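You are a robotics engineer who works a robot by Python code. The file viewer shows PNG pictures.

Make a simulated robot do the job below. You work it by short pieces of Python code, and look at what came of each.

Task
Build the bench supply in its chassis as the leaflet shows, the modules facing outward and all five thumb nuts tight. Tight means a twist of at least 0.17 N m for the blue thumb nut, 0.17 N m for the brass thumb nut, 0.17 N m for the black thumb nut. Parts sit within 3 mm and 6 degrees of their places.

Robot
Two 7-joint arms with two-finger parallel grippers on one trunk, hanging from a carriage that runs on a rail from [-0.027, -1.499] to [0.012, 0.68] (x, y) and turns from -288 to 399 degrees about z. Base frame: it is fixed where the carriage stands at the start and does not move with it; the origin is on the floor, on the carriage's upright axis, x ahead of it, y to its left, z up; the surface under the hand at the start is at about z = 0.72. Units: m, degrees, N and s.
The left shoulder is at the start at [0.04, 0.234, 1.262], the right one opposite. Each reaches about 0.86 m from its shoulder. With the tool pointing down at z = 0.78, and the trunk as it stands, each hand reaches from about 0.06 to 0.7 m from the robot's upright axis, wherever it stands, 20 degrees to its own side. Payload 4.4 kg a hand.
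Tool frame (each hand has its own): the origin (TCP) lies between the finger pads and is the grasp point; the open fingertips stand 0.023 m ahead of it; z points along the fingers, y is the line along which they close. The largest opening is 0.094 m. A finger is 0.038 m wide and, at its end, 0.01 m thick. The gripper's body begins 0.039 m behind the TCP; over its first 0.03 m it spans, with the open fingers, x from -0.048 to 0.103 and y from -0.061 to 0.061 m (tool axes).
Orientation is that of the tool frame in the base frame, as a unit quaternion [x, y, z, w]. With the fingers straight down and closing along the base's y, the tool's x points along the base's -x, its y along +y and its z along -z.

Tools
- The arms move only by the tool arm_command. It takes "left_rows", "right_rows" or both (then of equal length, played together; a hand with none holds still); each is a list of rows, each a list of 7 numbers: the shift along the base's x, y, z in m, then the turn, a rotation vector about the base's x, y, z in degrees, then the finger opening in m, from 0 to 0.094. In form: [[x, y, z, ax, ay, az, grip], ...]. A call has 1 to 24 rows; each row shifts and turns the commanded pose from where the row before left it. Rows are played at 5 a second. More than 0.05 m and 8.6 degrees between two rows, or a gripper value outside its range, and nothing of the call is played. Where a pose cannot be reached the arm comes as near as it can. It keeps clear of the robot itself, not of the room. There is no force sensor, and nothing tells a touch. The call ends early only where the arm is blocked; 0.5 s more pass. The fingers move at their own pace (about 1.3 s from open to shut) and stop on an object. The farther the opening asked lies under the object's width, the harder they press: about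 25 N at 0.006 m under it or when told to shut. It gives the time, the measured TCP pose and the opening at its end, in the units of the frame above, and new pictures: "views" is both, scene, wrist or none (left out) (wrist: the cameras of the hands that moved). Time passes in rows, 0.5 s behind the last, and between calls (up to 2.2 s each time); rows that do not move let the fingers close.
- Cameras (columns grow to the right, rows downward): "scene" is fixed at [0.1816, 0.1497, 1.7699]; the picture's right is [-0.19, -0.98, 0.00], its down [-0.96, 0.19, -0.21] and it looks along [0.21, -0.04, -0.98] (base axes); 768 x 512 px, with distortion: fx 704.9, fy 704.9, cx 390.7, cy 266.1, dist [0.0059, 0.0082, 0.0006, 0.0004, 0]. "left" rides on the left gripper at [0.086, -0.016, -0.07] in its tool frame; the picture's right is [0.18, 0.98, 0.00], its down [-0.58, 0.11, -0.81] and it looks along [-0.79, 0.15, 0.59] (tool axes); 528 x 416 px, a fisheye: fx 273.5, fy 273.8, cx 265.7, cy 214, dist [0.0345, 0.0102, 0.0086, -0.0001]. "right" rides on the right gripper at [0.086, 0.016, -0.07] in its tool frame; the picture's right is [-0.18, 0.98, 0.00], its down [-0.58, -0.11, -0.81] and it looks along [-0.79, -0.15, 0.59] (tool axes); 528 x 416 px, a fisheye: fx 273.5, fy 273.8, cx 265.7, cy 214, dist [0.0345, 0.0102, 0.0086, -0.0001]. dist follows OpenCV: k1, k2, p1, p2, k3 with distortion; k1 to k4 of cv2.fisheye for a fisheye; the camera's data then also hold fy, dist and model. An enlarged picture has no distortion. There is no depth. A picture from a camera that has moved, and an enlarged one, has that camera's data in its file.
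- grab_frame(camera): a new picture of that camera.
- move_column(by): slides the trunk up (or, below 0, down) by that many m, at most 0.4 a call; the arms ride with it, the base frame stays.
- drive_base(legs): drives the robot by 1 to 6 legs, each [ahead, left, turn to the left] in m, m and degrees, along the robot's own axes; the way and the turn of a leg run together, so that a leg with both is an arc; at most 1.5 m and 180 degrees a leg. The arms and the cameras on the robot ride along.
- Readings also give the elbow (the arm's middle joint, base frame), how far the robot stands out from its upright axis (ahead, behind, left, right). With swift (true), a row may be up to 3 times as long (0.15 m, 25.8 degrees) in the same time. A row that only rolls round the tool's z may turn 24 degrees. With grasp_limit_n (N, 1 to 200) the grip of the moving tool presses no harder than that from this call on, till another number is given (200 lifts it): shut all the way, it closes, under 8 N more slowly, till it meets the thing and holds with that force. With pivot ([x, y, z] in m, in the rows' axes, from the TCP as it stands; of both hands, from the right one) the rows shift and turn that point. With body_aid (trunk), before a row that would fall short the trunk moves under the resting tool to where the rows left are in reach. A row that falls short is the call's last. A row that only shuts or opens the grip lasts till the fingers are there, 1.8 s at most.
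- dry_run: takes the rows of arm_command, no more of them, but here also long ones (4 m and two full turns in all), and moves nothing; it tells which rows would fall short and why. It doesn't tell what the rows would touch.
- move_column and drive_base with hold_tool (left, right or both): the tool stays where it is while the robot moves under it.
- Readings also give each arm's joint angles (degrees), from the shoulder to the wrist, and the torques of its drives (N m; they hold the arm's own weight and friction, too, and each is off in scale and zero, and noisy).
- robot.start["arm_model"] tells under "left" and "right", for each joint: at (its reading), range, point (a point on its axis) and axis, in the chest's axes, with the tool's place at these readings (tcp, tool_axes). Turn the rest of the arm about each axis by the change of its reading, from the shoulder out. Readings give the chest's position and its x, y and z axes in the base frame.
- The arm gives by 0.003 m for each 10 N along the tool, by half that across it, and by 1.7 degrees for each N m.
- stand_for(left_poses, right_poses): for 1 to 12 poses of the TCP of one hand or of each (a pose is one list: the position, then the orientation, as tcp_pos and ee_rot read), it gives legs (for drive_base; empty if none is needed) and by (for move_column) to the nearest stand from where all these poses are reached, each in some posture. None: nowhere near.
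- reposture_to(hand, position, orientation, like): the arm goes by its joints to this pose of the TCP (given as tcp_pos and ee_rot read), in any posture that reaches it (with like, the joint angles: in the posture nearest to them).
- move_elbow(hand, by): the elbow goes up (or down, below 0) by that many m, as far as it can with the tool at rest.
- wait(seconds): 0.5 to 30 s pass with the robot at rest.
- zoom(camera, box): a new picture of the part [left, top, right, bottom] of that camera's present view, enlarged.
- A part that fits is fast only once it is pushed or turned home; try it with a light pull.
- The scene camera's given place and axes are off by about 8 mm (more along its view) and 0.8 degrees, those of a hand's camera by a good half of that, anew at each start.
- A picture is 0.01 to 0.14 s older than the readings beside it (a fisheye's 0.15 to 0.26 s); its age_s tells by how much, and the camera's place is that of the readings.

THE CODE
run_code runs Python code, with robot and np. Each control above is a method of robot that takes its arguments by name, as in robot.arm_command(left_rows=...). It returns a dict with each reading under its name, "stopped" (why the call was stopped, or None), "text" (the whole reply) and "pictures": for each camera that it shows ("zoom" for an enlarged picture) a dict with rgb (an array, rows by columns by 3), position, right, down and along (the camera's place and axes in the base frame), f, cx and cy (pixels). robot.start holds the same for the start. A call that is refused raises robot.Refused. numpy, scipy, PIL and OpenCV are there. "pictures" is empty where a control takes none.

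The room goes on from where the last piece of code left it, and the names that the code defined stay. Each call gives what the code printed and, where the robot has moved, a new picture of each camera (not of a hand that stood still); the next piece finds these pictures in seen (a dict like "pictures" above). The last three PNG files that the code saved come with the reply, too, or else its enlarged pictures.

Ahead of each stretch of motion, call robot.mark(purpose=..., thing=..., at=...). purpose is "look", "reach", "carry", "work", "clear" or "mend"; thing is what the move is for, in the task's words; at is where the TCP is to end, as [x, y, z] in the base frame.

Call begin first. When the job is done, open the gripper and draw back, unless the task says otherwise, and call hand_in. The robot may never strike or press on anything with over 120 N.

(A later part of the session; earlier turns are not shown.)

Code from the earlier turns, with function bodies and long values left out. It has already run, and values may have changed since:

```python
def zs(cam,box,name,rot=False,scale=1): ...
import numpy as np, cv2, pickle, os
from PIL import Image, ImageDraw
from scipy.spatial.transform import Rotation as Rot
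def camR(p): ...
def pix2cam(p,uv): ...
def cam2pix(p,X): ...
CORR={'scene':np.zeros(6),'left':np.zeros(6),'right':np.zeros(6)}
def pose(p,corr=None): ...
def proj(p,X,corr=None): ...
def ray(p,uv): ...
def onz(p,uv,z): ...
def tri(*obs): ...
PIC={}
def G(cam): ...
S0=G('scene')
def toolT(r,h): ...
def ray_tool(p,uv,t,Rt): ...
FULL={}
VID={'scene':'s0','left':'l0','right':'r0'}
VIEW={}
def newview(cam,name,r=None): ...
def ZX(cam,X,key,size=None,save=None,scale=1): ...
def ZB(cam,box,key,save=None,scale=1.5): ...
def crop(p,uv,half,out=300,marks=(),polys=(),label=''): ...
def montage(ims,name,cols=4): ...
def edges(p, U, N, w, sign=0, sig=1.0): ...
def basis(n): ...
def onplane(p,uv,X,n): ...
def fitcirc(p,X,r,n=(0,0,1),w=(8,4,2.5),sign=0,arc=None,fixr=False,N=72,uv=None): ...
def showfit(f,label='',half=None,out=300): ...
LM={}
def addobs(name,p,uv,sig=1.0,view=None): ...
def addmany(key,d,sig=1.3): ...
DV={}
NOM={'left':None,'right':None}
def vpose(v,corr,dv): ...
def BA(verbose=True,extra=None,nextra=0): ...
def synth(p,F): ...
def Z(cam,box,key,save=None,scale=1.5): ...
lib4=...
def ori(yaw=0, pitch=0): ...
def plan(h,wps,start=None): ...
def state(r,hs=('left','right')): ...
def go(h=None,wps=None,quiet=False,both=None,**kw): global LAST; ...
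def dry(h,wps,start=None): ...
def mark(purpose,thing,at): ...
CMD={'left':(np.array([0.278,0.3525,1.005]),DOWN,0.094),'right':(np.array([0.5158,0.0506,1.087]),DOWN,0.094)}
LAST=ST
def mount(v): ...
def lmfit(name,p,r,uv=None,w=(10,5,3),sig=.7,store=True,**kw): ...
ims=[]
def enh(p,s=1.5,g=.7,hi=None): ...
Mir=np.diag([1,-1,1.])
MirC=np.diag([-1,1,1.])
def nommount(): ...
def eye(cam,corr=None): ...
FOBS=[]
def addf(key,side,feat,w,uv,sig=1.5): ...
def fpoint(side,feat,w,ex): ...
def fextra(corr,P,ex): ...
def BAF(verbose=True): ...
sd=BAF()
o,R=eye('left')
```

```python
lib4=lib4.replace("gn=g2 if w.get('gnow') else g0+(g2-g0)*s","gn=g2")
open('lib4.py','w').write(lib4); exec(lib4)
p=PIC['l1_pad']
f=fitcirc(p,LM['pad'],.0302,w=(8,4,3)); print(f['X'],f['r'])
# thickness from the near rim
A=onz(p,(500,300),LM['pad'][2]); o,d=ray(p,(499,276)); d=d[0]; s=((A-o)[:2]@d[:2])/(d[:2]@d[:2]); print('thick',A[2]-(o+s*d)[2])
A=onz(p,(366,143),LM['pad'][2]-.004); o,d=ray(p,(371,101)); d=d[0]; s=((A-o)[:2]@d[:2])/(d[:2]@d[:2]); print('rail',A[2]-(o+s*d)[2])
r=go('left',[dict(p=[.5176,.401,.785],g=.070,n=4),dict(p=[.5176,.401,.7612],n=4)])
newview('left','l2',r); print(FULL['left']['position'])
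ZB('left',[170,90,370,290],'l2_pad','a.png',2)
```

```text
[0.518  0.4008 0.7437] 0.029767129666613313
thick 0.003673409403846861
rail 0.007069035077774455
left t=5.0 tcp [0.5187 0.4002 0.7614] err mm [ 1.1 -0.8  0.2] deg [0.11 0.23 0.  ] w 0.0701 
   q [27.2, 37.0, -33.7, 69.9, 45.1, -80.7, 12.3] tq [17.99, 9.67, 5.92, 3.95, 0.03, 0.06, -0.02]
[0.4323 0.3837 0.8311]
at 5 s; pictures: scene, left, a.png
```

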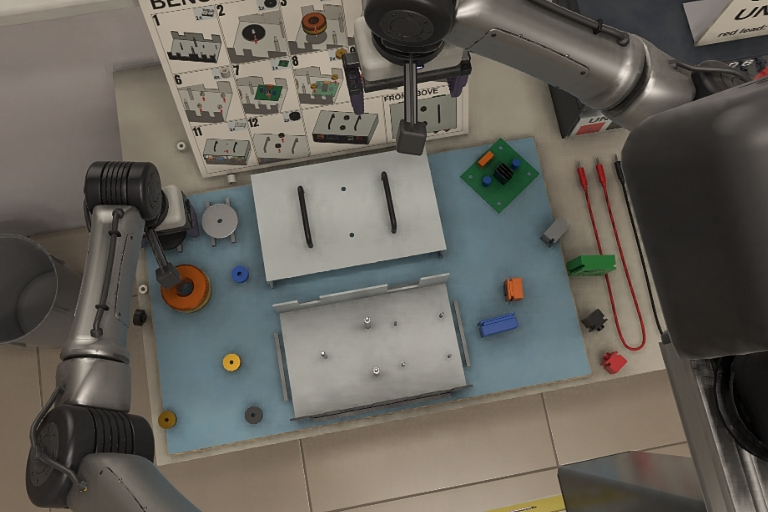

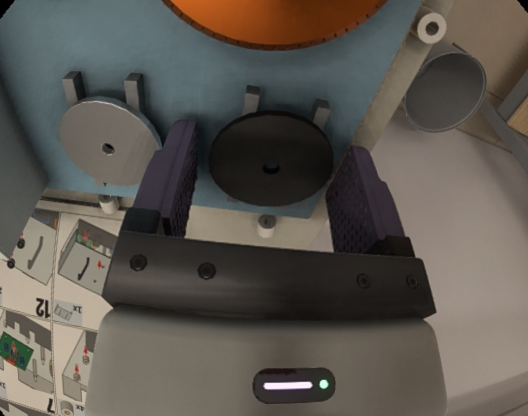

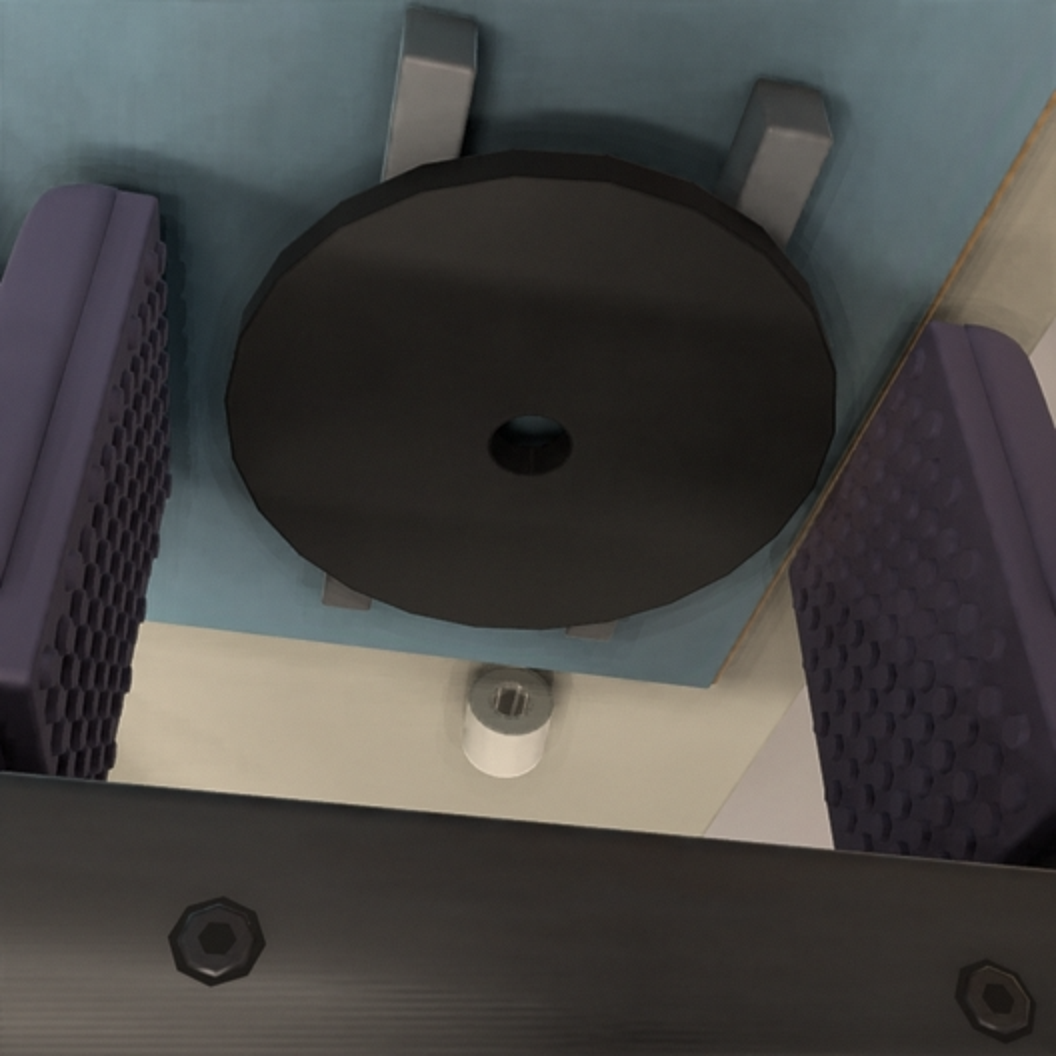

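```python
ims=[]
p=PIC['l2_pad']
f=lmfit('pad',p,.0298,uv=(531,445),w=(8,4,3),sig=1)
addmany('l2_pad',{'matRL':(713,687)},1.2)
q=ZX('left',LM['sp4'],'l2_sp4',scale=1.5); lmfit('sp4',q,.0064,w=(14,6,3),sig=1.5)
q=ZX('left',LM['disc'],'l2_disc',size=130,scale=2); lmfit('disc',q,.0265,w=(8,5,3),sig=1)
q=ZB('left',[60,160,150,250],'l2_sp3','b.png',scale=2)
q=ZB('left',[222,180,310,268],'l2_sp2','c.png',scale=2)
montage(ims,'a.png')
sd=BAF()
def intool(p,X):
    o,R=pose(p); e,Re=eye(p['cam']); return e+((np.array(X)-o)@R)@Re.T
def fromtool(p,X):
    o,R=pose(p); e,Re=eye(p['cam']); return o+((np.array(X)-e)@Re)@R.T
for k in ['pad','disc','blue','stud','post1','flRL','matRL','sp1','sp4']: print(k,LM[k],sd[k].round(1))
print('pad in tool',intool(p,LM['pad'])); print(DV)
```

```text
pad l2 [0.516  0.4009 0.7437] d 58.48 res 0.036
sp4 l2 [0.4383 0.4487 0.7315] d 12.75 res 0.013
disc l2 [0.5158 0.3213 0.744 ] d 53.71 res 0.127
scene mm [0.9488 4.1117 8.8453] deg [0.3369 1.1245 0.2755] sd [2.57 3.1  2.3 ] [0.17 0.14 0.09]
left mm [-1.2169  1.6046 -5.8391] deg [-0.214   0.0056 -0.0731] sd [0.28 0.45 1.12] [0.1  0.1  0.07]
right mm [0.9204 2.0674 5.7187] deg [-0.0407 -0.0165  0.1938] sd [1.56 1.57 1.69] [0.22 0.15 0.13]
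rms 0.6725238976445996 bad [('disc', 'l0', np.float64(1.9)), ('pad', 'l2', np.float64(1.7)), ('matRL', 'l1', np.float64(1.5)), ('lidFL', 'l0', np.float64(1.5)), ('pad', 'l1', np.float64(1.5)), ('barLi', 'l0', np.float64(1.5))] ex [ 0.0002 -0.0001  0.      0.0004  0.0006  0.0001  0.0018 -0.0006 -0.0067]
pad [0.5185 0.4012 0.742 ] [1.  0.4 1.2]
disc [0.516  0.3214 0.7443] [0.9 0.4 1.1]
blue [0.4302 0.3049 0.7441] [1.  0.4 1.4]
stud [0.2863 0.2039 0.7915] [0.9 0.6 1.5]
post1 [0.3175 0.1356 0.8134] [1.  0.7 1.4]
flRL [0.3624 0.2591 0.7352] [0.9 0.5 1.5]
matRL [0.5733 0.4398 0.7285] [1.1 0.5 1.2]
sp1 [0.6515 0.3631 0.7311] [1.1 0.5 1.1]
sp4 [0.4388 0.4495 0.731 ] [0.8 0.4 1.1]
pad in tool [-0.0006  0.0009  0.0187]
{'l0': array([ 0.0001, -0.0002,  0.0002, -0.0005, -0.    , -0.0007]), 'r0': array([ 0.0001,  0.    ,  0.    , -0.    , -0.    ,  0.0001]), 's0': array([-0., -0., -0.,  0.,  0.,  0.]), 'l1': array([-0.0003,  0.0002, -0.0004,  0.0007, -0.0001,  0.0001]), 'l2': array([ 0.0001, -0.    ,  0.0002, -0.0003,  0.0001,  0.0009])}
at 5 s; pictures: b.png, c.png, a.png
```

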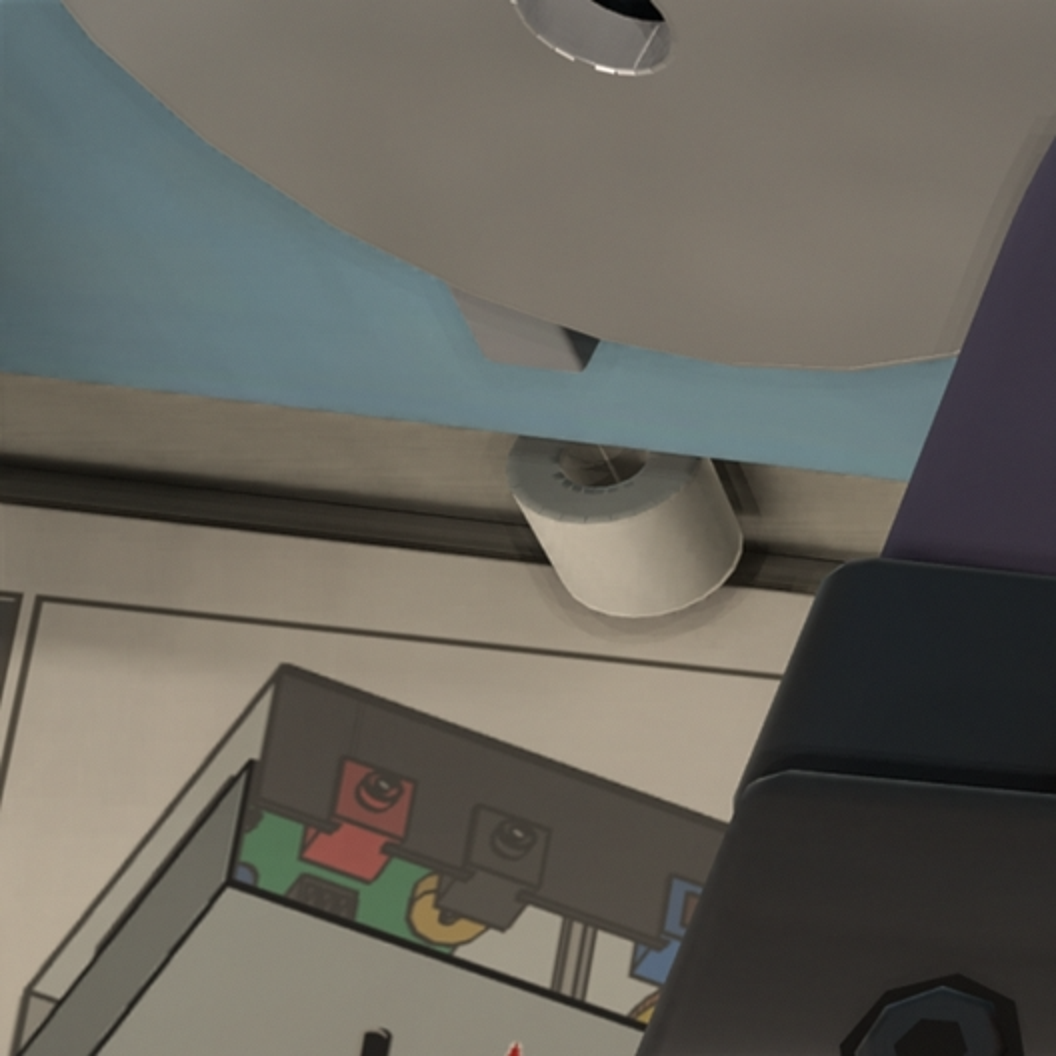

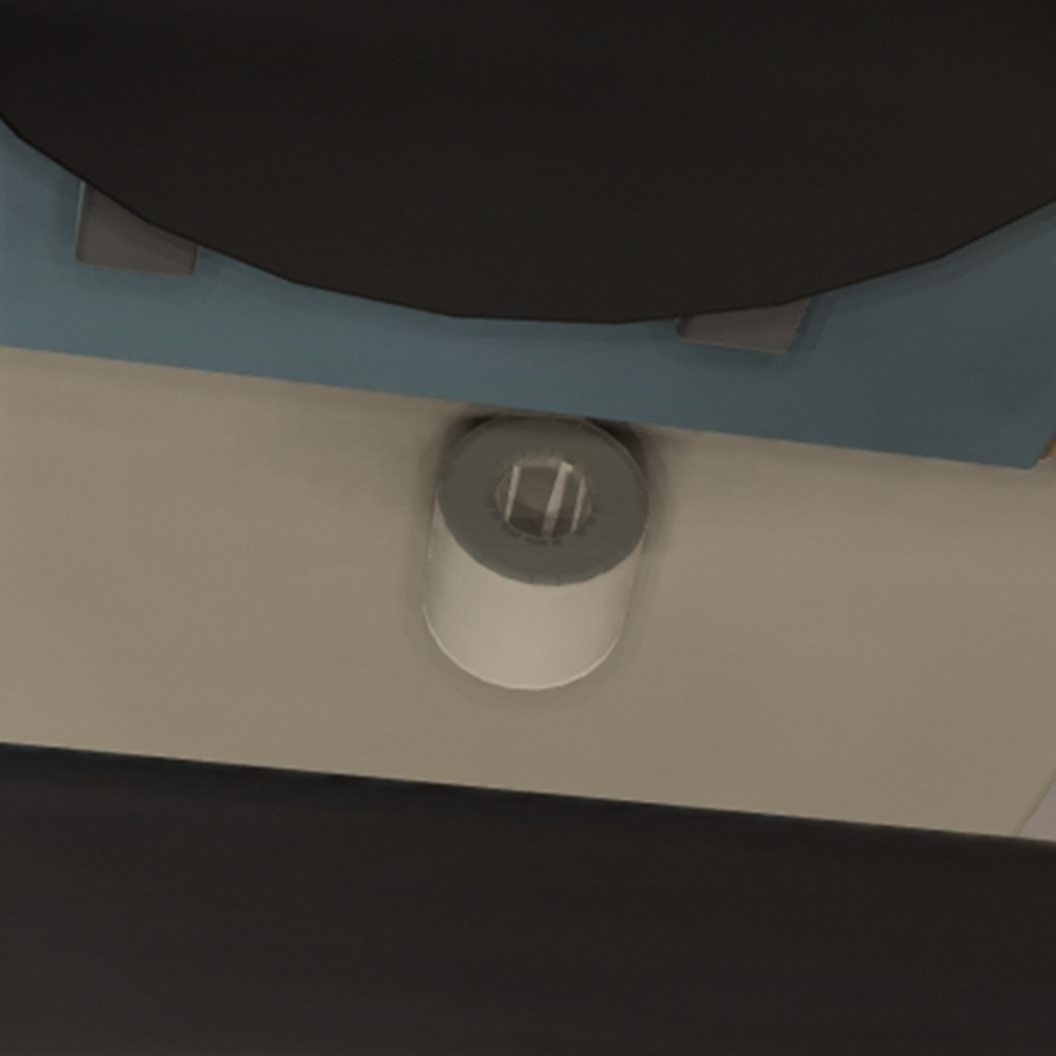

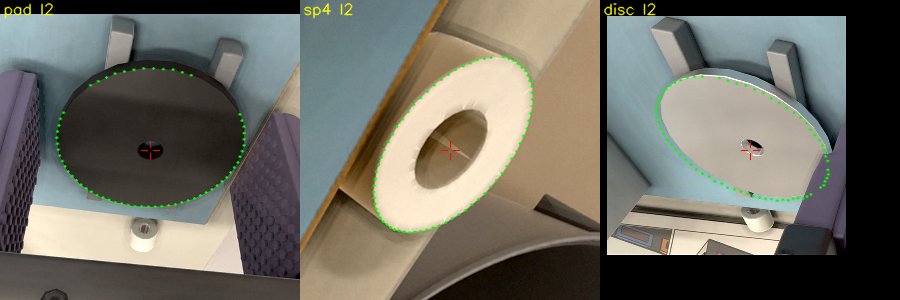

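```python
ims=[]
lmfit('disc',PIC['l2_disc'],.0265,w=(25,14,8,5,3),sig=1.2)
sd=BAF()
for key,n,r in [('l1_pad','pad',.0298),('l2_pad','pad',.0298),('s_parts','pad',.0298),('l1_disc','disc',.0265),('l2_disc','disc',.0265),('s_parts','disc',.0265)]:
    lmfit(n,PIC[key],r,w=(8,4,3),store=False)
montage(ims,'a.png')
for k in ['pad','disc','blue','stud','post1','flRL','matRL','sp1','sp4']: print(k,LM[k],sd[k].round(1))
print('pad in tool',intool(PIC['l2_pad'],LM['pad'])); print(DV)
```

```text
disc l2 [0.5144 0.3226 0.7443] d 52.34 res 0.024
scene mm [0.8921 3.252  8.5472] deg [0.2821 1.1351 0.2717] sd [2.57 3.07 2.3 ] [0.16 0.14 0.09]
left mm [-1.1709  1.6365 -5.8394] deg [-0.2009 -0.0106 -0.0821] sd [0.28 0.45 1.12] [0.1  0.1  0.07]
right mm [0.4318 1.9994 5.7683] deg [-0.026   0.0128  0.2117] sd [1.56 1.57 1.7 ] [0.22 0.15 0.13]
rms 0.5583476957284423 bad [('matRL', 'l1', np.float64(1.7)), ('barLi', 'l0', np.float64(1.5)), ('lidFL', 'l0', np.float64(1.5)), ('lidFL', 's0', np.float64(1.2)), ('matRL', 'l2', np.float64(1.2)), ('gyRi', 'l0', np.float64(1.2))] ex [ 0.0002 -0.0001  0.      0.0004  0.0006  0.0001  0.0019 -0.0006 -0.0067]
pad l1 [0.5189 0.4009 0.7428] d 59.98 res 0.03
pad l2 [0.5173 0.4011 0.7428] d 59.19 res 0.038
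pad s0 [0.5179 0.4011 0.7428] d 60.1 res 0.154
disc l1 [0.5173 0.3206 0.743 ] d 53.77 res 0.044
disc l2 [0.5156 0.3218 0.743 ] d 53.1 res 0.025
disc s0 [0.5164 0.3214 0.743 ] d 53.56 res 0.084
pad [0.518  0.4011 0.7428] [1.  0.4 1.2]
disc [0.5163 0.3213 0.743 ] [0.9 0.4 1.1]
blue [0.4301 0.3049 0.744 ] [1.  0.4 1.4]
stud [0.2862 0.2039 0.7912] [0.9 0.6 1.5]
post1 [0.3175 0.1355 0.8132] [1.  0.7 1.4]
flRL [0.3623 0.259  0.7349] [0.9 0.5 1.5]
matRL [0.5728 0.4396 0.729 ] [1.1 0.5 1.2]
sp1 [0.6514 0.3631 0.7308] [1.1 0.5 1.1]
sp4 [0.4389 0.4496 0.7307] [0.8 0.4 1.1]
pad in tool [-0.0001  0.0008  0.018 ]
{'l0': array([ 0.    , -0.0002,  0.0002, -0.0005,  0.    , -0.0003]), 'r0': array([ 0.0001, -0.    , -0.    , -0.    ,  0.    ,  0.0001]), 's0': array([-0., -0., -0.,  0.,  0.,  0.]), 'l1': array([-0.0003,  0.0003, -0.0008,  0.0004, -0.0002,  0.0008]), 'l2': array([ 0.0002, -0.0001,  0.0005, -0.0001,  0.0001, -0.0003])}
at 5 s; pictures: a.png
```

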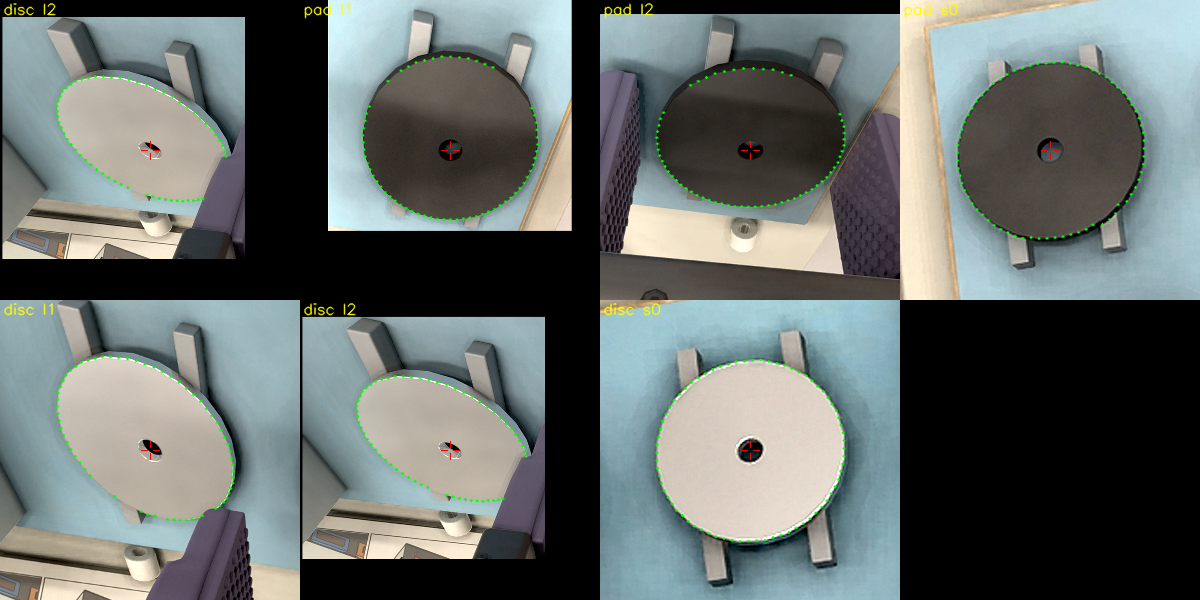

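```python
SIGV=(0.0004,np.radians(0.07))
def pose(p,corr=None):
    v=p.get('view')
    if v in VIEW: return vpose(v,corr or CORR,DV.get(v,np.zeros(6)))
    c=(corr or CORR)[p['cam']]; R=camR(p)
    return np.array(p['position'])+R@c[:3], R@Rot.from_rotvec(c[3:]).as_matrix()
def fuse(v):
    V=VIEW[v]
    if 'tool' in V:
        V.setdefault('raw',(V['position'].copy(),V['R'].copy())); t,Rt=V['tool']; p,R=NOM[V['cam']]
        V['position']=(V['raw'][0]+t+Rt@p)/2; V['R']=Rot.from_matrix([V['raw'][1],V['raw'][1],Rt@R]).mean().as_matrix()
def mount(v):
    V=VIEW[v]; t,Rt=V['tool']; p,R=V.get('raw',(V['position'],V['R'])); return Rt.T@(p-t), Rt.T@R
def newview(cam,name,r=None):
    p=G(cam); p['view']=name; FULL[cam]=p; VID[cam]=name
    VIEW[name]=dict(cam=cam,position=np.array(p['position']),R=camR(p),full=p)
    if cam!='scene':
        r=r or LAST; VIEW[name]['tool']=toolT(r,cam); VIEW[name]['w']=r[cam+'_width']; VIEW[name]['cmd']=CMD[cam]; fuse(name)
    return p
for v in VIEW: fuse(v)
r=go('left',[dict(d=[0,0,-.0015],n=1),dict(g=.052,n=1)])
mark('carry','rubber pad',[.286,.204,.757])
r=go('left',[dict(d=[0,0,.012],n=2),dict(p=[.505,.39,.81],n=2),dict(p=[.46,.35,.848],n=2),dict(p=[.335,.243,.853],n=5),dict(p=[.308,.218,.845],n=3)])
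newview('left','l3')
ZB('left',[150,40,370,260],'l3_pad','a.png',2)
```

```text
left t=5.8 tcp [0.5185 0.4    0.7594] err mm [ 0.9 -1.  -0.3] deg [ 0.11  0.23 -0.11] w 0.0595 
   q [27.2, 36.9, -33.8, 69.6, 45.1, -80.4, 12.1] tq [17.27, 10.13, 6.06, 4.19, 0.04, 0.04, 0.03]
left t=9.0 tcp [0.3082 0.2187 0.8452] err mm [0.2 0.7 0.2] deg [0.11 0.23 0.  ] w 0.0589 
   q [5.2, 39.9, -38.1, 127.1, 34.9, -101.9, 51.3] tq [9.01, 7.18, 4.91, 5.08, 0.16, 0.17, 0.01]
at 9 s; pictures: scene, left, a.png
```

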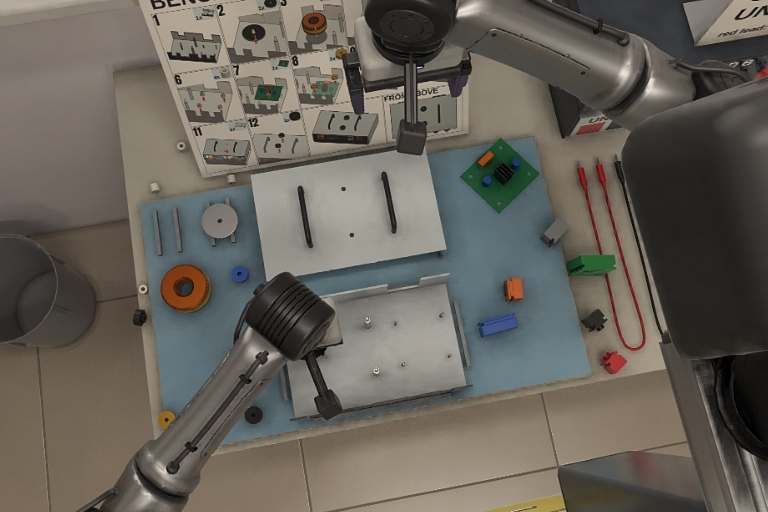

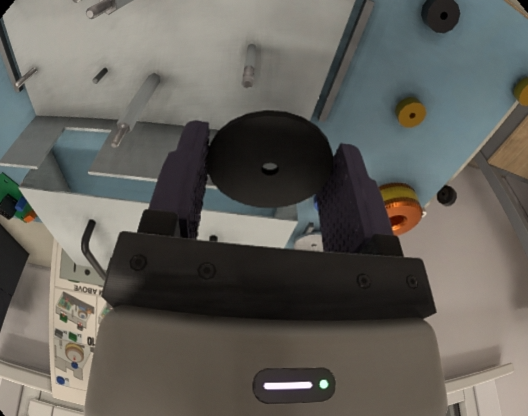

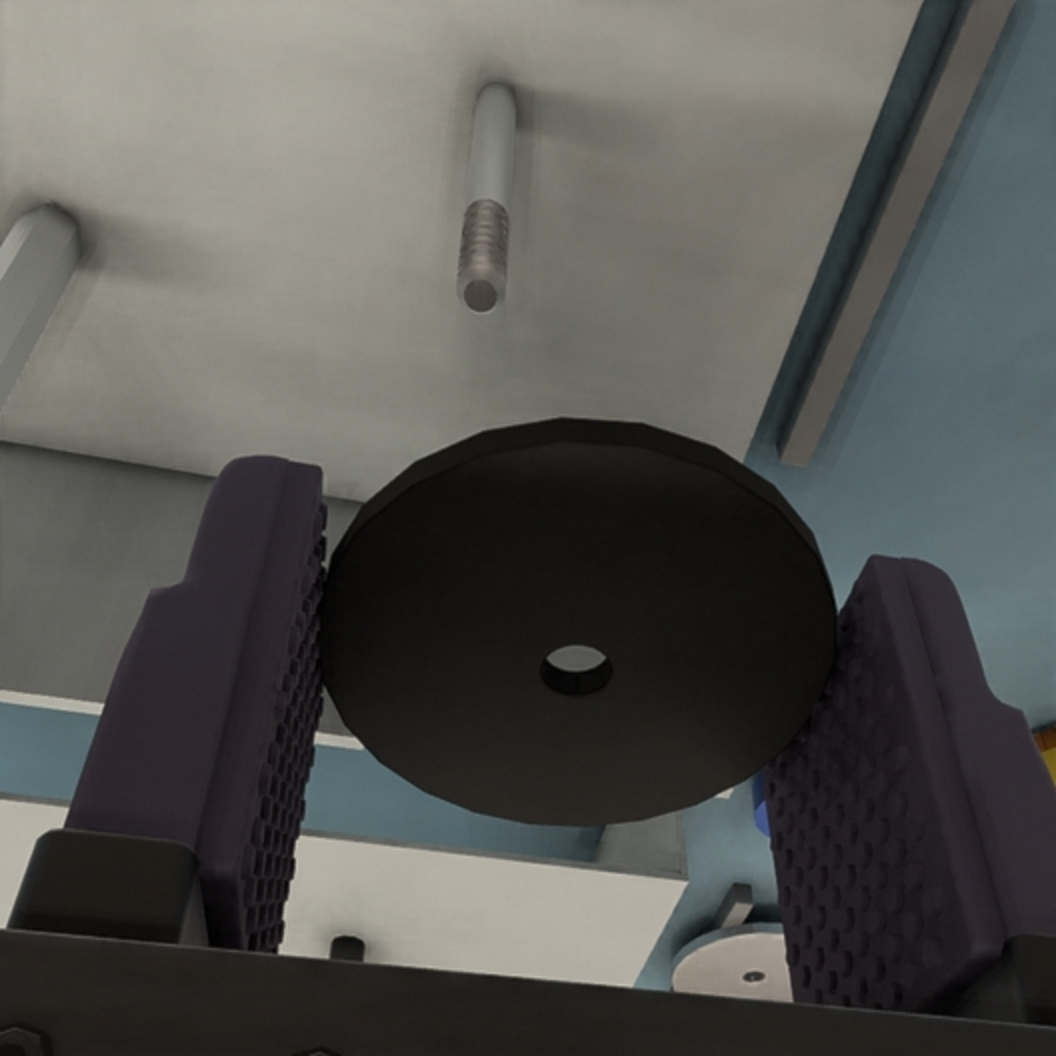

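```python
def look(cam,names,half=30,out=240,cols=5,save='a.png',size=None,P=None):
    ims=[];res={}
    got=[]
    for n in names:
        X=(P or {}).get(n,LM.get(n)); p=None
        for q in got:
            uv=proj(q,X)[0]; H,W=q['rgb'].shape[:2]
            if half<uv[0]<W-half and half<uv[1]<H-half: p=q;break
        if p is None: p=ZX(cam,X,VID[cam]+'_'+n,size=size); got.append(p)
        PIC[VID[cam]+'_'+n]=p; uv=proj(p,X)[0]; res[n]=(p,uv,half,out)
        im=crop(p,uv,half,out,[uv],label=n); ims.append(im)
    montage(ims,save,cols); LOOK.clear(); LOOK.update(res); LOOKC[:]=[list(names),cols]
    return res
LOOK={};LOOKC=[]
def pick(d,sig=1.0,store=True):
    # d: name -> pixel in the montage
    out={}
    for n,(x,y) in d.items():
        p,uv,half,o=LOOK[n]; i=LOOKC[0].index(n); c=LOOKC[1]
        u=uv+(np.array([x-(i%c)*o,y-(i//c)*o])-o/2)*2*half/o; out[n]=u
        if store: addobs(n,p,u,sig)
    return out
LM['s_rr']=np.array([.3105,.0305,.762]); LM['br1']=onz(S0,(232,362),.742); LM['bk1']=onz(S0,(254,414),.742); LM['br2']=onz(S0,(167,419),.742)
look('left',['stud','post1','post2','s_rl','s_rr','gnLi','wRRi','flRR','barLo','lidFL','br1','bk1','br2','disc','gyRi'],half=40)
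```

```text
at 9 s; pictures: a.png
```

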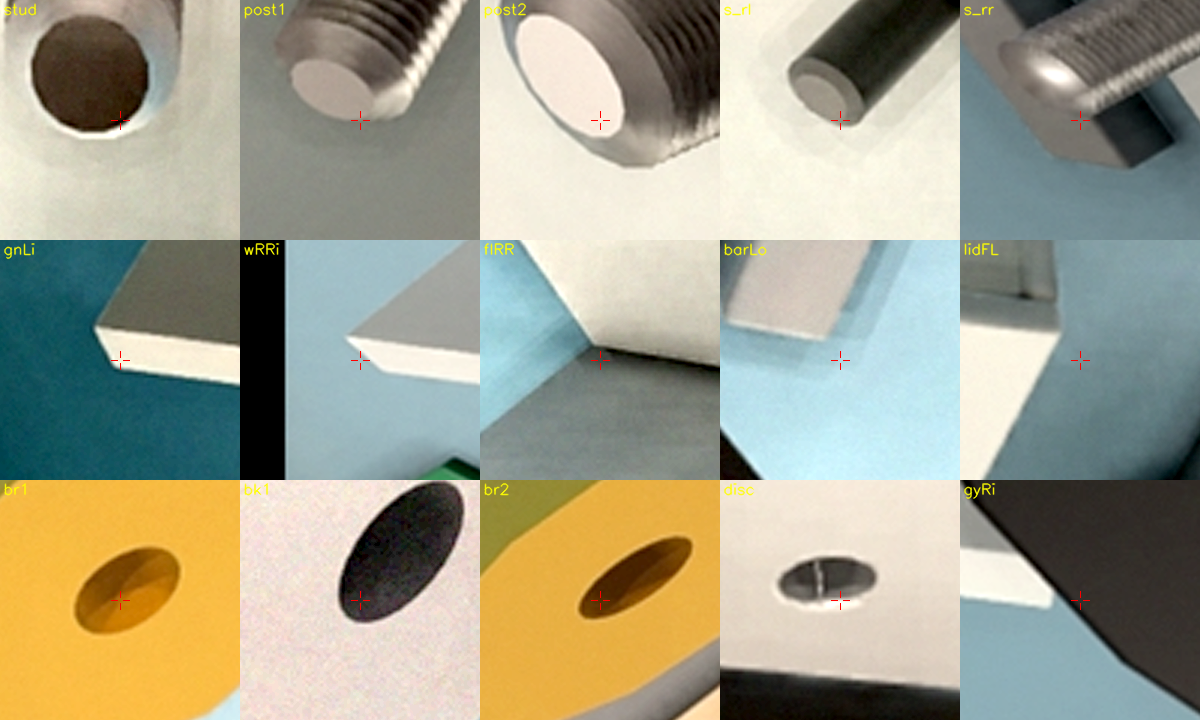

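```python
pick({'stud':(90,74),'post1':(332,89),'post2':(570,76),'s_rl':(823,96),'gnLi':(95,327),'wRRi':(346,338),'flRR':(595,345),'barLo':(828,340),'lidFL':(1060,333),'br1':(127,590),'bk1':(401,551),'br2':(636,578),'disc':(828,582)})
pick({'s_rr':(1035,72)},2.5)
addobs('s_rr',PIC['s_chR'],(707,276),2)
ims=[]
p=PIC['s1_nuts']
lmfit('br1',p,.0027,w=(8,4,2)); lmfit('br2',p,.0027,w=(8,4,2)); lmfit('bk1',p,.0027,w=(8,4,2))
sd=BAF()
lmfit('br1',PIC['l0_br1'],.0027,w=(8,4,2));lmfit('br2',PIC['l0_br2'],.0027,w=(8,4,2))
sd=BAF()
for k in ['stud','post1','post2','s_rl','s_rr','s_fr','flRL','flRR','wRLi','br1','br2','bk1']: print(k,LM[k],sd[k].round(1))
print(DV['l3'])
def held(p,Xt,r,nt=(0,0,-1),solve_z=None,**kw):
    # fit a circle of a held part; solve_z: its known radius fixes the depth
    o,R=pose(p); e,Re=eye(p['cam']); n=R@Re.T@np.array(nt,float)
    f=fitcirc(p,fromtool(p,Xt),r,n=n,**kw)
    if solve_z: f['X']=o+(f['X']-o)*solve_z/f['r']
    f['t']=intool(p,f['X']); return f
f=held(PIC['l3_pad'],[0,0,.0165],.0297,w=(12,6,3)); print(f['t'],f['r']); ims.append(showfit(f))
f=held(PIC['l3_pad'],f['t'],.004,w=(6,3)); print(f['t'],f['r']); ims.append(showfit(f))
f=held(PIC['l2_pad'],[0,0,.018],.0297,w=(12,6,3)); print('before',f['t'],f['r'])
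f=fitcirc(PIC['s_parts'],LM['pad'],.0297,w=(6,3));print(f['r'])
montage(ims,'a.png')
```

```text
br1 s0 [0.305  0.3368 0.742 ] d 5.68 res 0.005
br2 s0 [0.244  0.4381 0.742 ] d 5.69 res 0.007
bk1 s0 [0.2256 0.3183 0.742 ] d 5.7 res 0.006
scene mm [2.0835 2.0986 7.5504] deg [0.2157 1.0904 0.2734] sd [2.29 2.7  1.98] [0.15 0.13 0.08]
left mm [-0.9442  1.6189 -5.9505] deg [-0.2452 -0.0182 -0.0894] sd [0.27 0.44 1.12] [0.09 0.09 0.06]
right mm [-0.2348  2.1361  5.9717] deg [-0.0218 -0.0063  0.2258] sd [1.53 1.55 1.67] [0.22 0.15 0.14]
rms 0.5542257661317657 bad [('matRL', 'l1', np.float64(1.7)), ('barLi', 'l0', np.float64(1.6)), ('gyRi', 'l0', np.float64(1.3)), ('lidFL', 's0', np.float64(1.3)), ('lidFL', 'l0', np.float64(1.2)), ('sp4', 's0', np.float64(1.1))] ex [ 0.0002 -0.0001  0.      0.0004  0.0006  0.0001  0.0019 -0.0006 -0.0067]
br1 l0 [0.305  0.3365 0.743 ] d 5.68 res 0.011
br2 l0 [0.2438 0.4378 0.7432] d 5.67 res 0.008
scene mm [2.3953 2.3562 7.8663] deg [0.2284 1.0704 0.2839] sd [2.25 2.5  1.89] [0.13 0.13 0.08]
left mm [-0.9564  1.6334 -5.9497] deg [-0.2392 -0.0144 -0.0849] sd [0.27 0.44 1.12] [0.09 0.09 0.06]
right mm [-0.1815  2.0332  6.0181] deg [-0.0202 -0.0139  0.2348] sd [1.53 1.53 1.67] [0.22 0.15 0.14]
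rms 0.5552012464536369 bad [('matRL', 'l1', np.float64(1.7)), ('barLi', 'l0', np.float64(1.5)), ('lidFL', 's0', np.float64(1.3)), ('sp4', 's0', np.float64(1.3)), ('gyRi', 'l0', np.float64(1.2)), ('lidFL', 'l0', np.float64(1.2))] ex [ 0.0002 -0.0001  0.      0.0004  0.0006  0.0001  0.0019 -0.0006 -0.0067]
stud [0.2862 0.2035 0.7902] [0.9 0.4 1.2]
post1 [0.3175 0.1351 0.8127] [0.9 0.5 1.1]
post2 [0.2477 0.1363 0.8126] [0.9 0.6 1.1]
s_rl [0.3119 0.0954 0.7526] [0.9 0.6 1.2]
s_rr [0.3105 0.0275 0.7592] [1.1 0.9 1.9]
s_fr [0.2505 0.0293 0.7526] [1.  0.8 1.3]
flRL [0.3624 0.2589 0.7339] [0.9 0.4 1.2]
flRR [0.3571 0.0098 0.7339] [1.  0.7 1.2]
wRLi [0.3624 0.259  0.7966] [0.9 0.4 1.1]
br1 [0.3047 0.3364 0.7432] [0.8 0.4 1.1]
br2 [0.2437 0.4377 0.7433] [0.8 0.5 1.3]
bk1 [0.2253 0.318  0.743 ] [0.8 0.5 1.3]
[ 0.0004  0.0005  0.0003 -0.0009  0.0005 -0.0001]
[0.0013 0.0001 0.0165] 0.029741507975890202
[0.0012 0.0001 0.0165] 0.004118288680559313
before [0.0005 0.0008 0.018 ] 0.029677694699091085
0.03008326370575749
at 9 s; pictures: a.png
```

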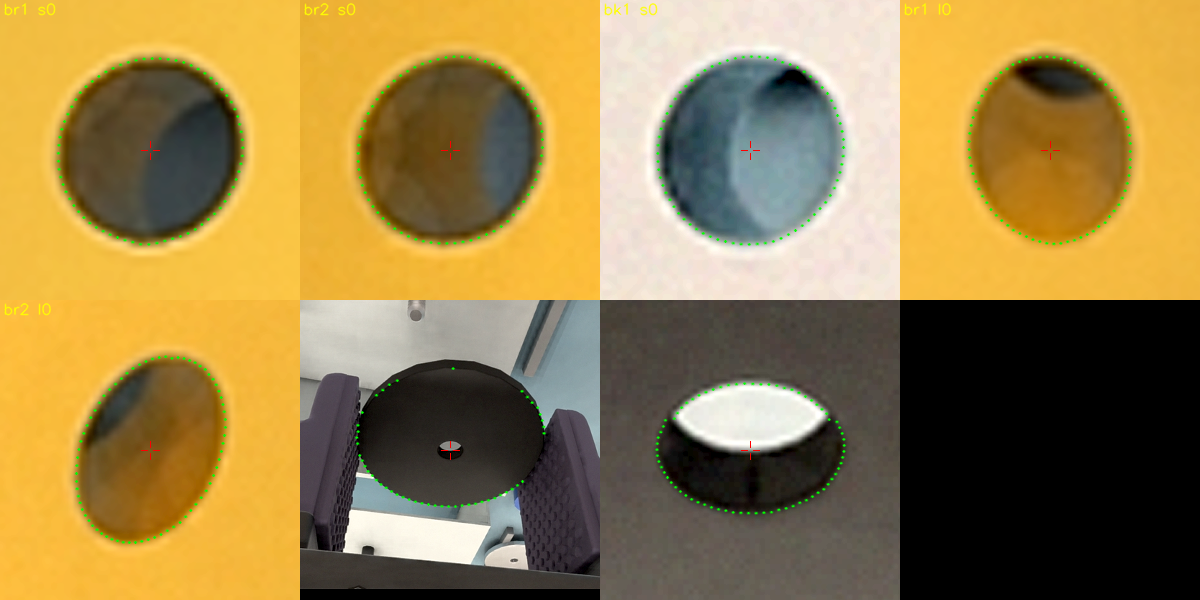

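```python
p=PIC['l3_pad']; padT=np.array([.001,.0001,.0167])
def delta(p,Xt,target): return np.array(target)-fromtool(p,Xt)
d=delta(p,padT,LM['stud']); print(d, 'tcp seen',fromtool(p,[0,0,0]),'cmd',CMD['left'][0])
c=CMD['left'][0]+d   # pad top at stud top
r=go('left',[dict(p=c+[0,0,.016],n=3),dict(p=c+[0,0,.007],n=2),dict(p=c+[0,0,-.003],n=4)])
newview('left','l4')
ZB('left',[190,90,350,250],'l4_pad','a.png',1.6)
```

```text
[-0.0216 -0.0156 -0.0385] tcp seen [0.3088 0.219  0.8454] cmd [0.308 0.218 0.845]
left t=11.1 tcp [0.2871 0.2016 0.8039] err mm [ 0.7 -0.8  0.4] deg [0.11 0.23 0.  ] w 0.0589 
   q [1.8, 37.9, -41.8, 123.7, 28.9, -96.9, 51.5] tq [7.34, 5.62, 3.87, 5.61, 0.19, 0.15, -0.06]
at 11 s; pictures: scene, left, a.png
```

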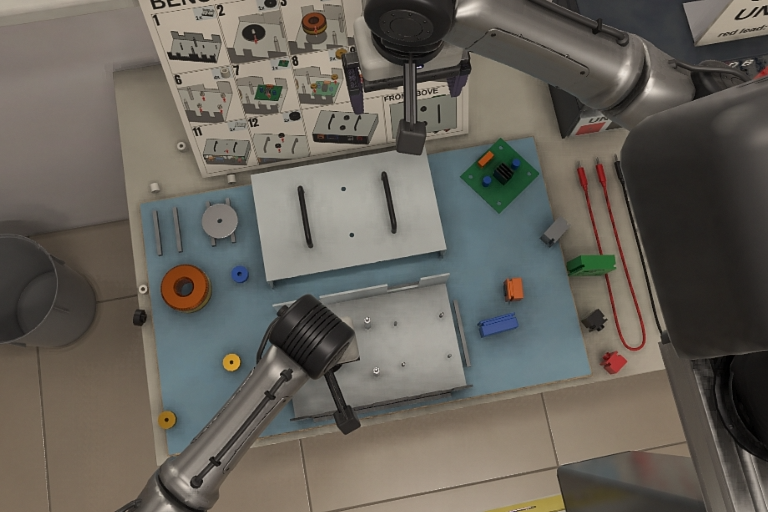

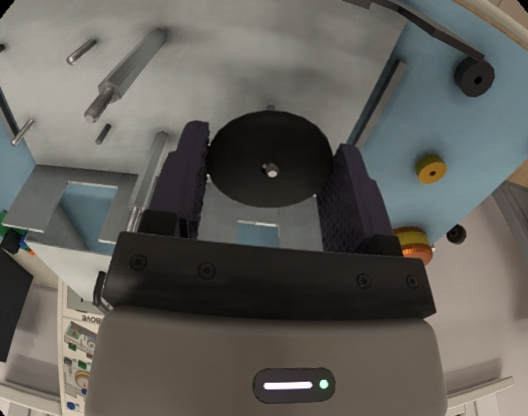

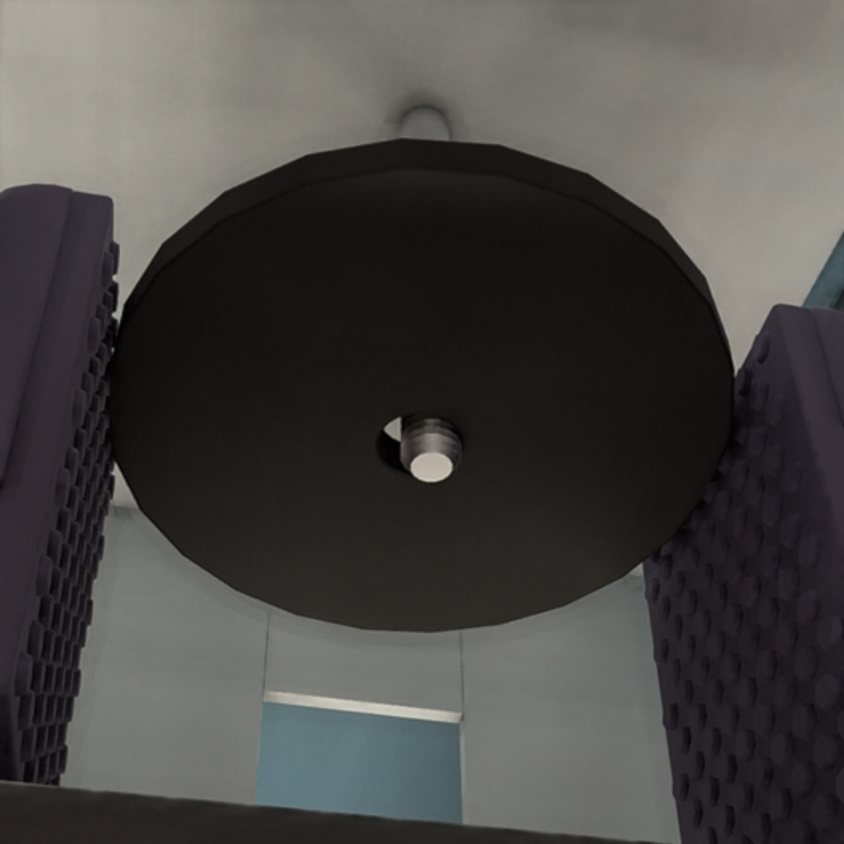

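```python
LM['s_fl']=np.array([.2519,.0967,.7592])
look('left',['stud','post1','post2','s_rl','s_rr','s_fl','gnLi','wRRi','flRR','br1','bk1','gyLi','gyRi'],half=40)
```

```text
at 11 s; pictures: a.png
```

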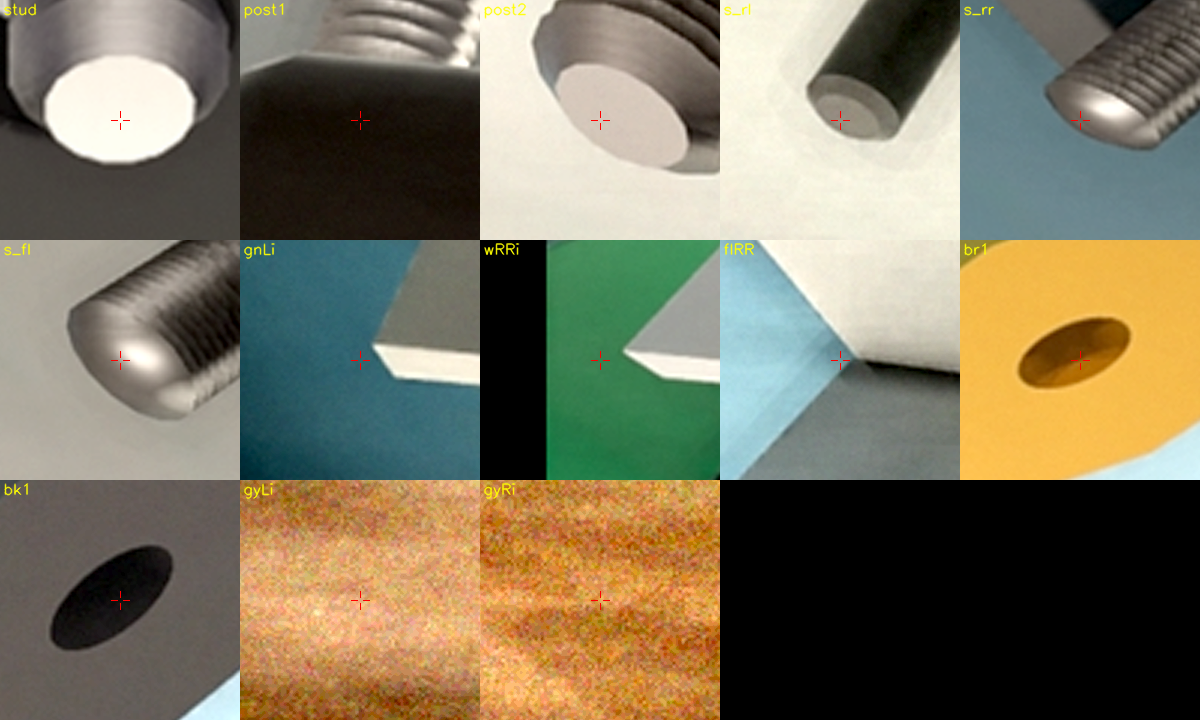

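```python
pick({'stud':(119,109),'post2':(622,115),'s_rl':(847,114),'gnLi':(372,345),'wRRi':(622,352),'flRR':(859,358),'br1':(1074,353),'bk1':(111,598)})
pick({'s_rr':(1091,119),'s_fl':(122,369)},2.5); addobs('s_fl',PIC['s_chR'],(487,561),2)
sd=BAF()
for k in ['stud','post1','post2','s_rl','s_rr','s_fl','s_fr','flRL','flRR','wRLi']: print(k,LM[k],sd[k].round(1))
print(DV['l4'],'stud in tool',intool(PIC['l4_pad'],LM['stud']),'tcp',fromtool(PIC['l4_pad'],[0,0,0]),CMD['left'][0])
ims=[]
ps=ZB('scene',[125,245,253,330],'s_tor',scale=1.5)
X,e=tri((PIC['l_parts'],(632,354)),(PIC['s_parts'],(652,914))); print(X,e); LM['tor']=X
lmfit('tor',PIC['l_parts'],.0145,w=(8,4,3),store=False); lmfit('tor',ps,.0145,w=(8,4,3),store=False)
a=lmfit('tor',PIC['l_parts'],.0315,w=(6,4,3),store=False); b=lmfit('tor',ps,.0315,w=(6,4,3),store=False)
montage(ims,'a.png'); Image.fromarray(ps['rgb']).save('b.png')
```

```text
scene mm [3.1103 1.9113 8.1506] deg [0.2132 1.0396 0.2734] sd [2.15 2.42 1.74] [0.13 0.12 0.07]
left mm [-1.1765  1.5442 -5.9504] deg [-0.2644 -0.0102 -0.0856] sd [0.25 0.44 1.12] [0.09 0.09 0.06]
right mm [-0.3615  1.9929  6.2987] deg [-0.0178 -0.0015  0.2367] sd [1.51 1.52 1.66] [0.22 0.14 0.14]
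rms 0.5509625221932173 bad [('matRL', 'l1', np.float64(1.7)), ('barLi', 'l0', np.float64(1.5)), ('sp4', 's0', np.float64(1.3)), ('lidFL', 's0', np.float64(1.3)), ('flRR', 'l0', np.float64(1.2)), ('gyRi', 'l0', np.float64(1.2))] ex [ 0.0002 -0.0001  0.      0.0004  0.0006  0.0001  0.0019 -0.0006 -0.0067]
stud [0.2863 0.2033 0.79  ] [0.8 0.3 1. ]
post1 [0.3177 0.1348 0.8123] [0.9 0.4 1. ]
post2 [0.2479 0.1361 0.8122] [0.8 0.4 1. ]
s_rl [0.312  0.0951 0.7523] [0.9 0.5 1.1]
s_rr [0.3107 0.0273 0.7591] [1.  0.8 1.4]
s_fl [0.252  0.0966 0.76  ] [0.9 0.7 1.6]
s_fr [0.2507 0.0291 0.7523] [0.9 0.7 1.1]
flRL [0.3626 0.2587 0.7334] [0.8 0.4 1.1]
flRR [0.3575 0.0096 0.7334] [0.9 0.6 1.1]
wRLi [0.3626 0.2588 0.7963] [0.8 0.4 1. ]
[-0.0002 -0.      0.0005 -0.0003 -0.0005 -0.0001] stud in tool [0.0005 0.0013 0.0144] tcp [0.2869 0.2019 0.8045] [0.2864 0.2024 0.8035]
[0.4229 0.383  0.762 ] [0.02, 0.02]
tor l0 [0.4231 0.3829 0.762 ] d 29.93 res 0.012
tor s0 [0.4228 0.383  0.762 ] d 29.92 res 0.012
tor l0 [0.4231 0.3829 0.762 ] d 62.07 res 0.026
tor s0 [0.4228 0.383  0.762 ] d 61.93 res 0.022
at 11 s; pictures: a.png, b.png
```

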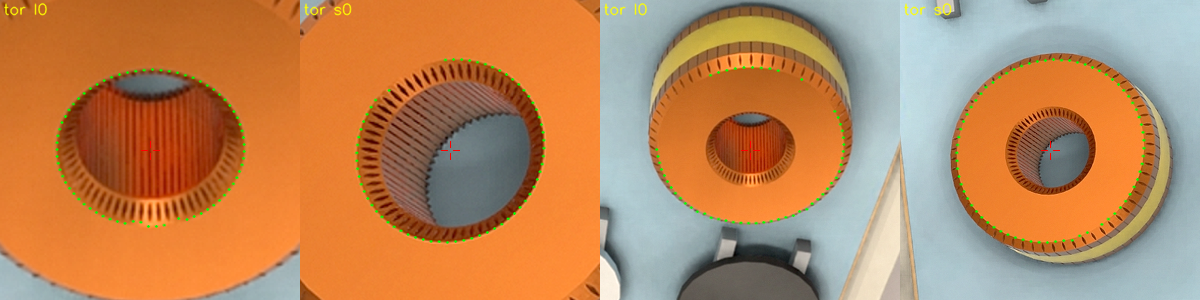

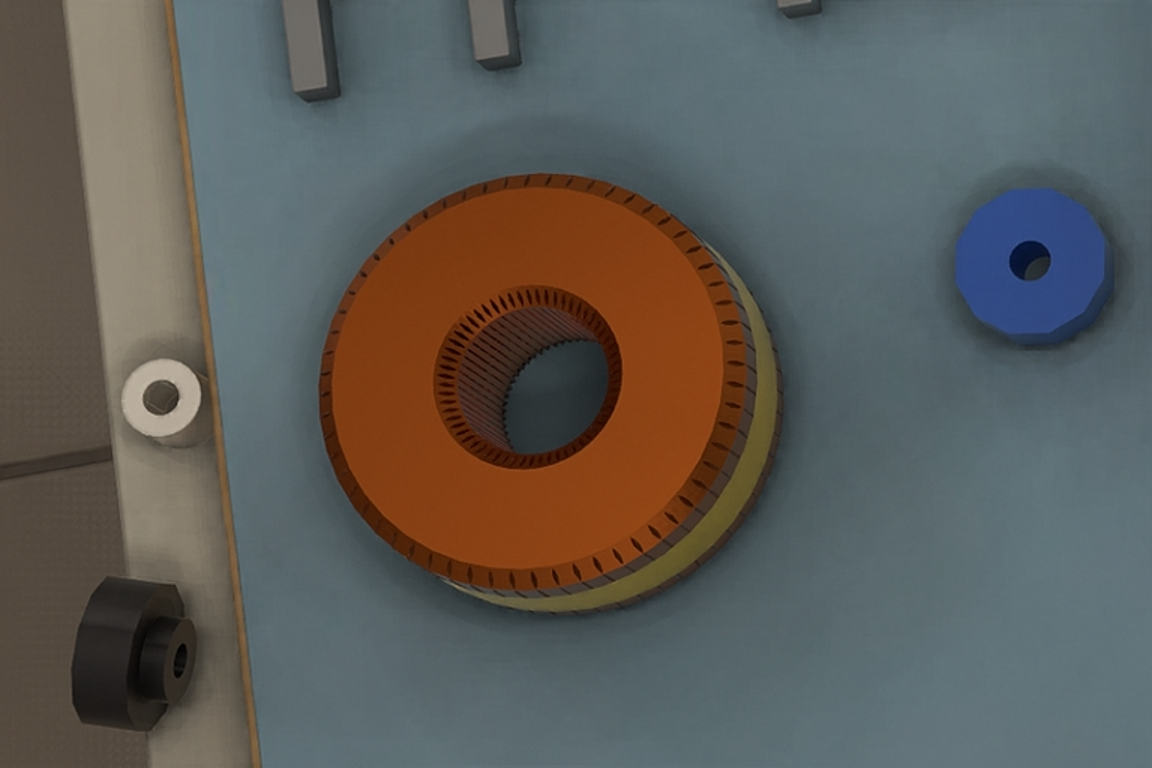

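```python
addobs('tor',PIC['l_parts'],a['uv'],.8); addobs('tor',ps,b['uv'],.8)
r=go('left',[dict(d=[.0002,.0011,-.014],n=2),dict(d=[0,0,-.027],n=3),dict(d=[0,0,-.006],n=2),dict(g=.072,n=1)])
newview('left','l5'); ZB('left',[190,90,350,250],'l5_pad','a.png',1.6)
mark('reach','toroid',[.423,.383,.764])
r=go('left',[dict(d=[0,0,.02],n=1),dict(d=[0,0,.065],n=2),dict(p=[.31,.235,.852],g=.084,n=1),dict(p=[.40,.355,.85],n=4),dict(p=[.4225,.3835,.82],n=2),dict(p=[.4225,.3838,.785],n=2),dict(p=[.4225,.3838,.764],n=3)])
newview('left','l6'); ZB('left',[150,70,390,310],'l6_tor','b.png',1.6)
```

```text
left t=13.3 tcp [0.2864 0.2005 0.7573] err mm [-0.2 -3.   0.8] deg [ 0.    0.   -0.11] w 0.0714 
   q [0.4, 36.4, -43.4, 116.5, 25.9, -90.0, 49.3] tq [6.75, 7.48, 3.74, 3.29, -0.14, -0.28, 0.12]
left t=16.8 tcp [0.4222 0.3829 0.7648] err mm [-0.3 -0.9  0.8] deg [0.   0.11 0.  ] w 0.0842 
   q [11.6, 45.3, -31.0, 92.5, 45.2, -81.2, 23.4] tq [12.91, 12.01, 6.48, 4.19, -0.07, 0.13, 0.11]
at 17 s; pictures: scene, left, a.png, b.png
```

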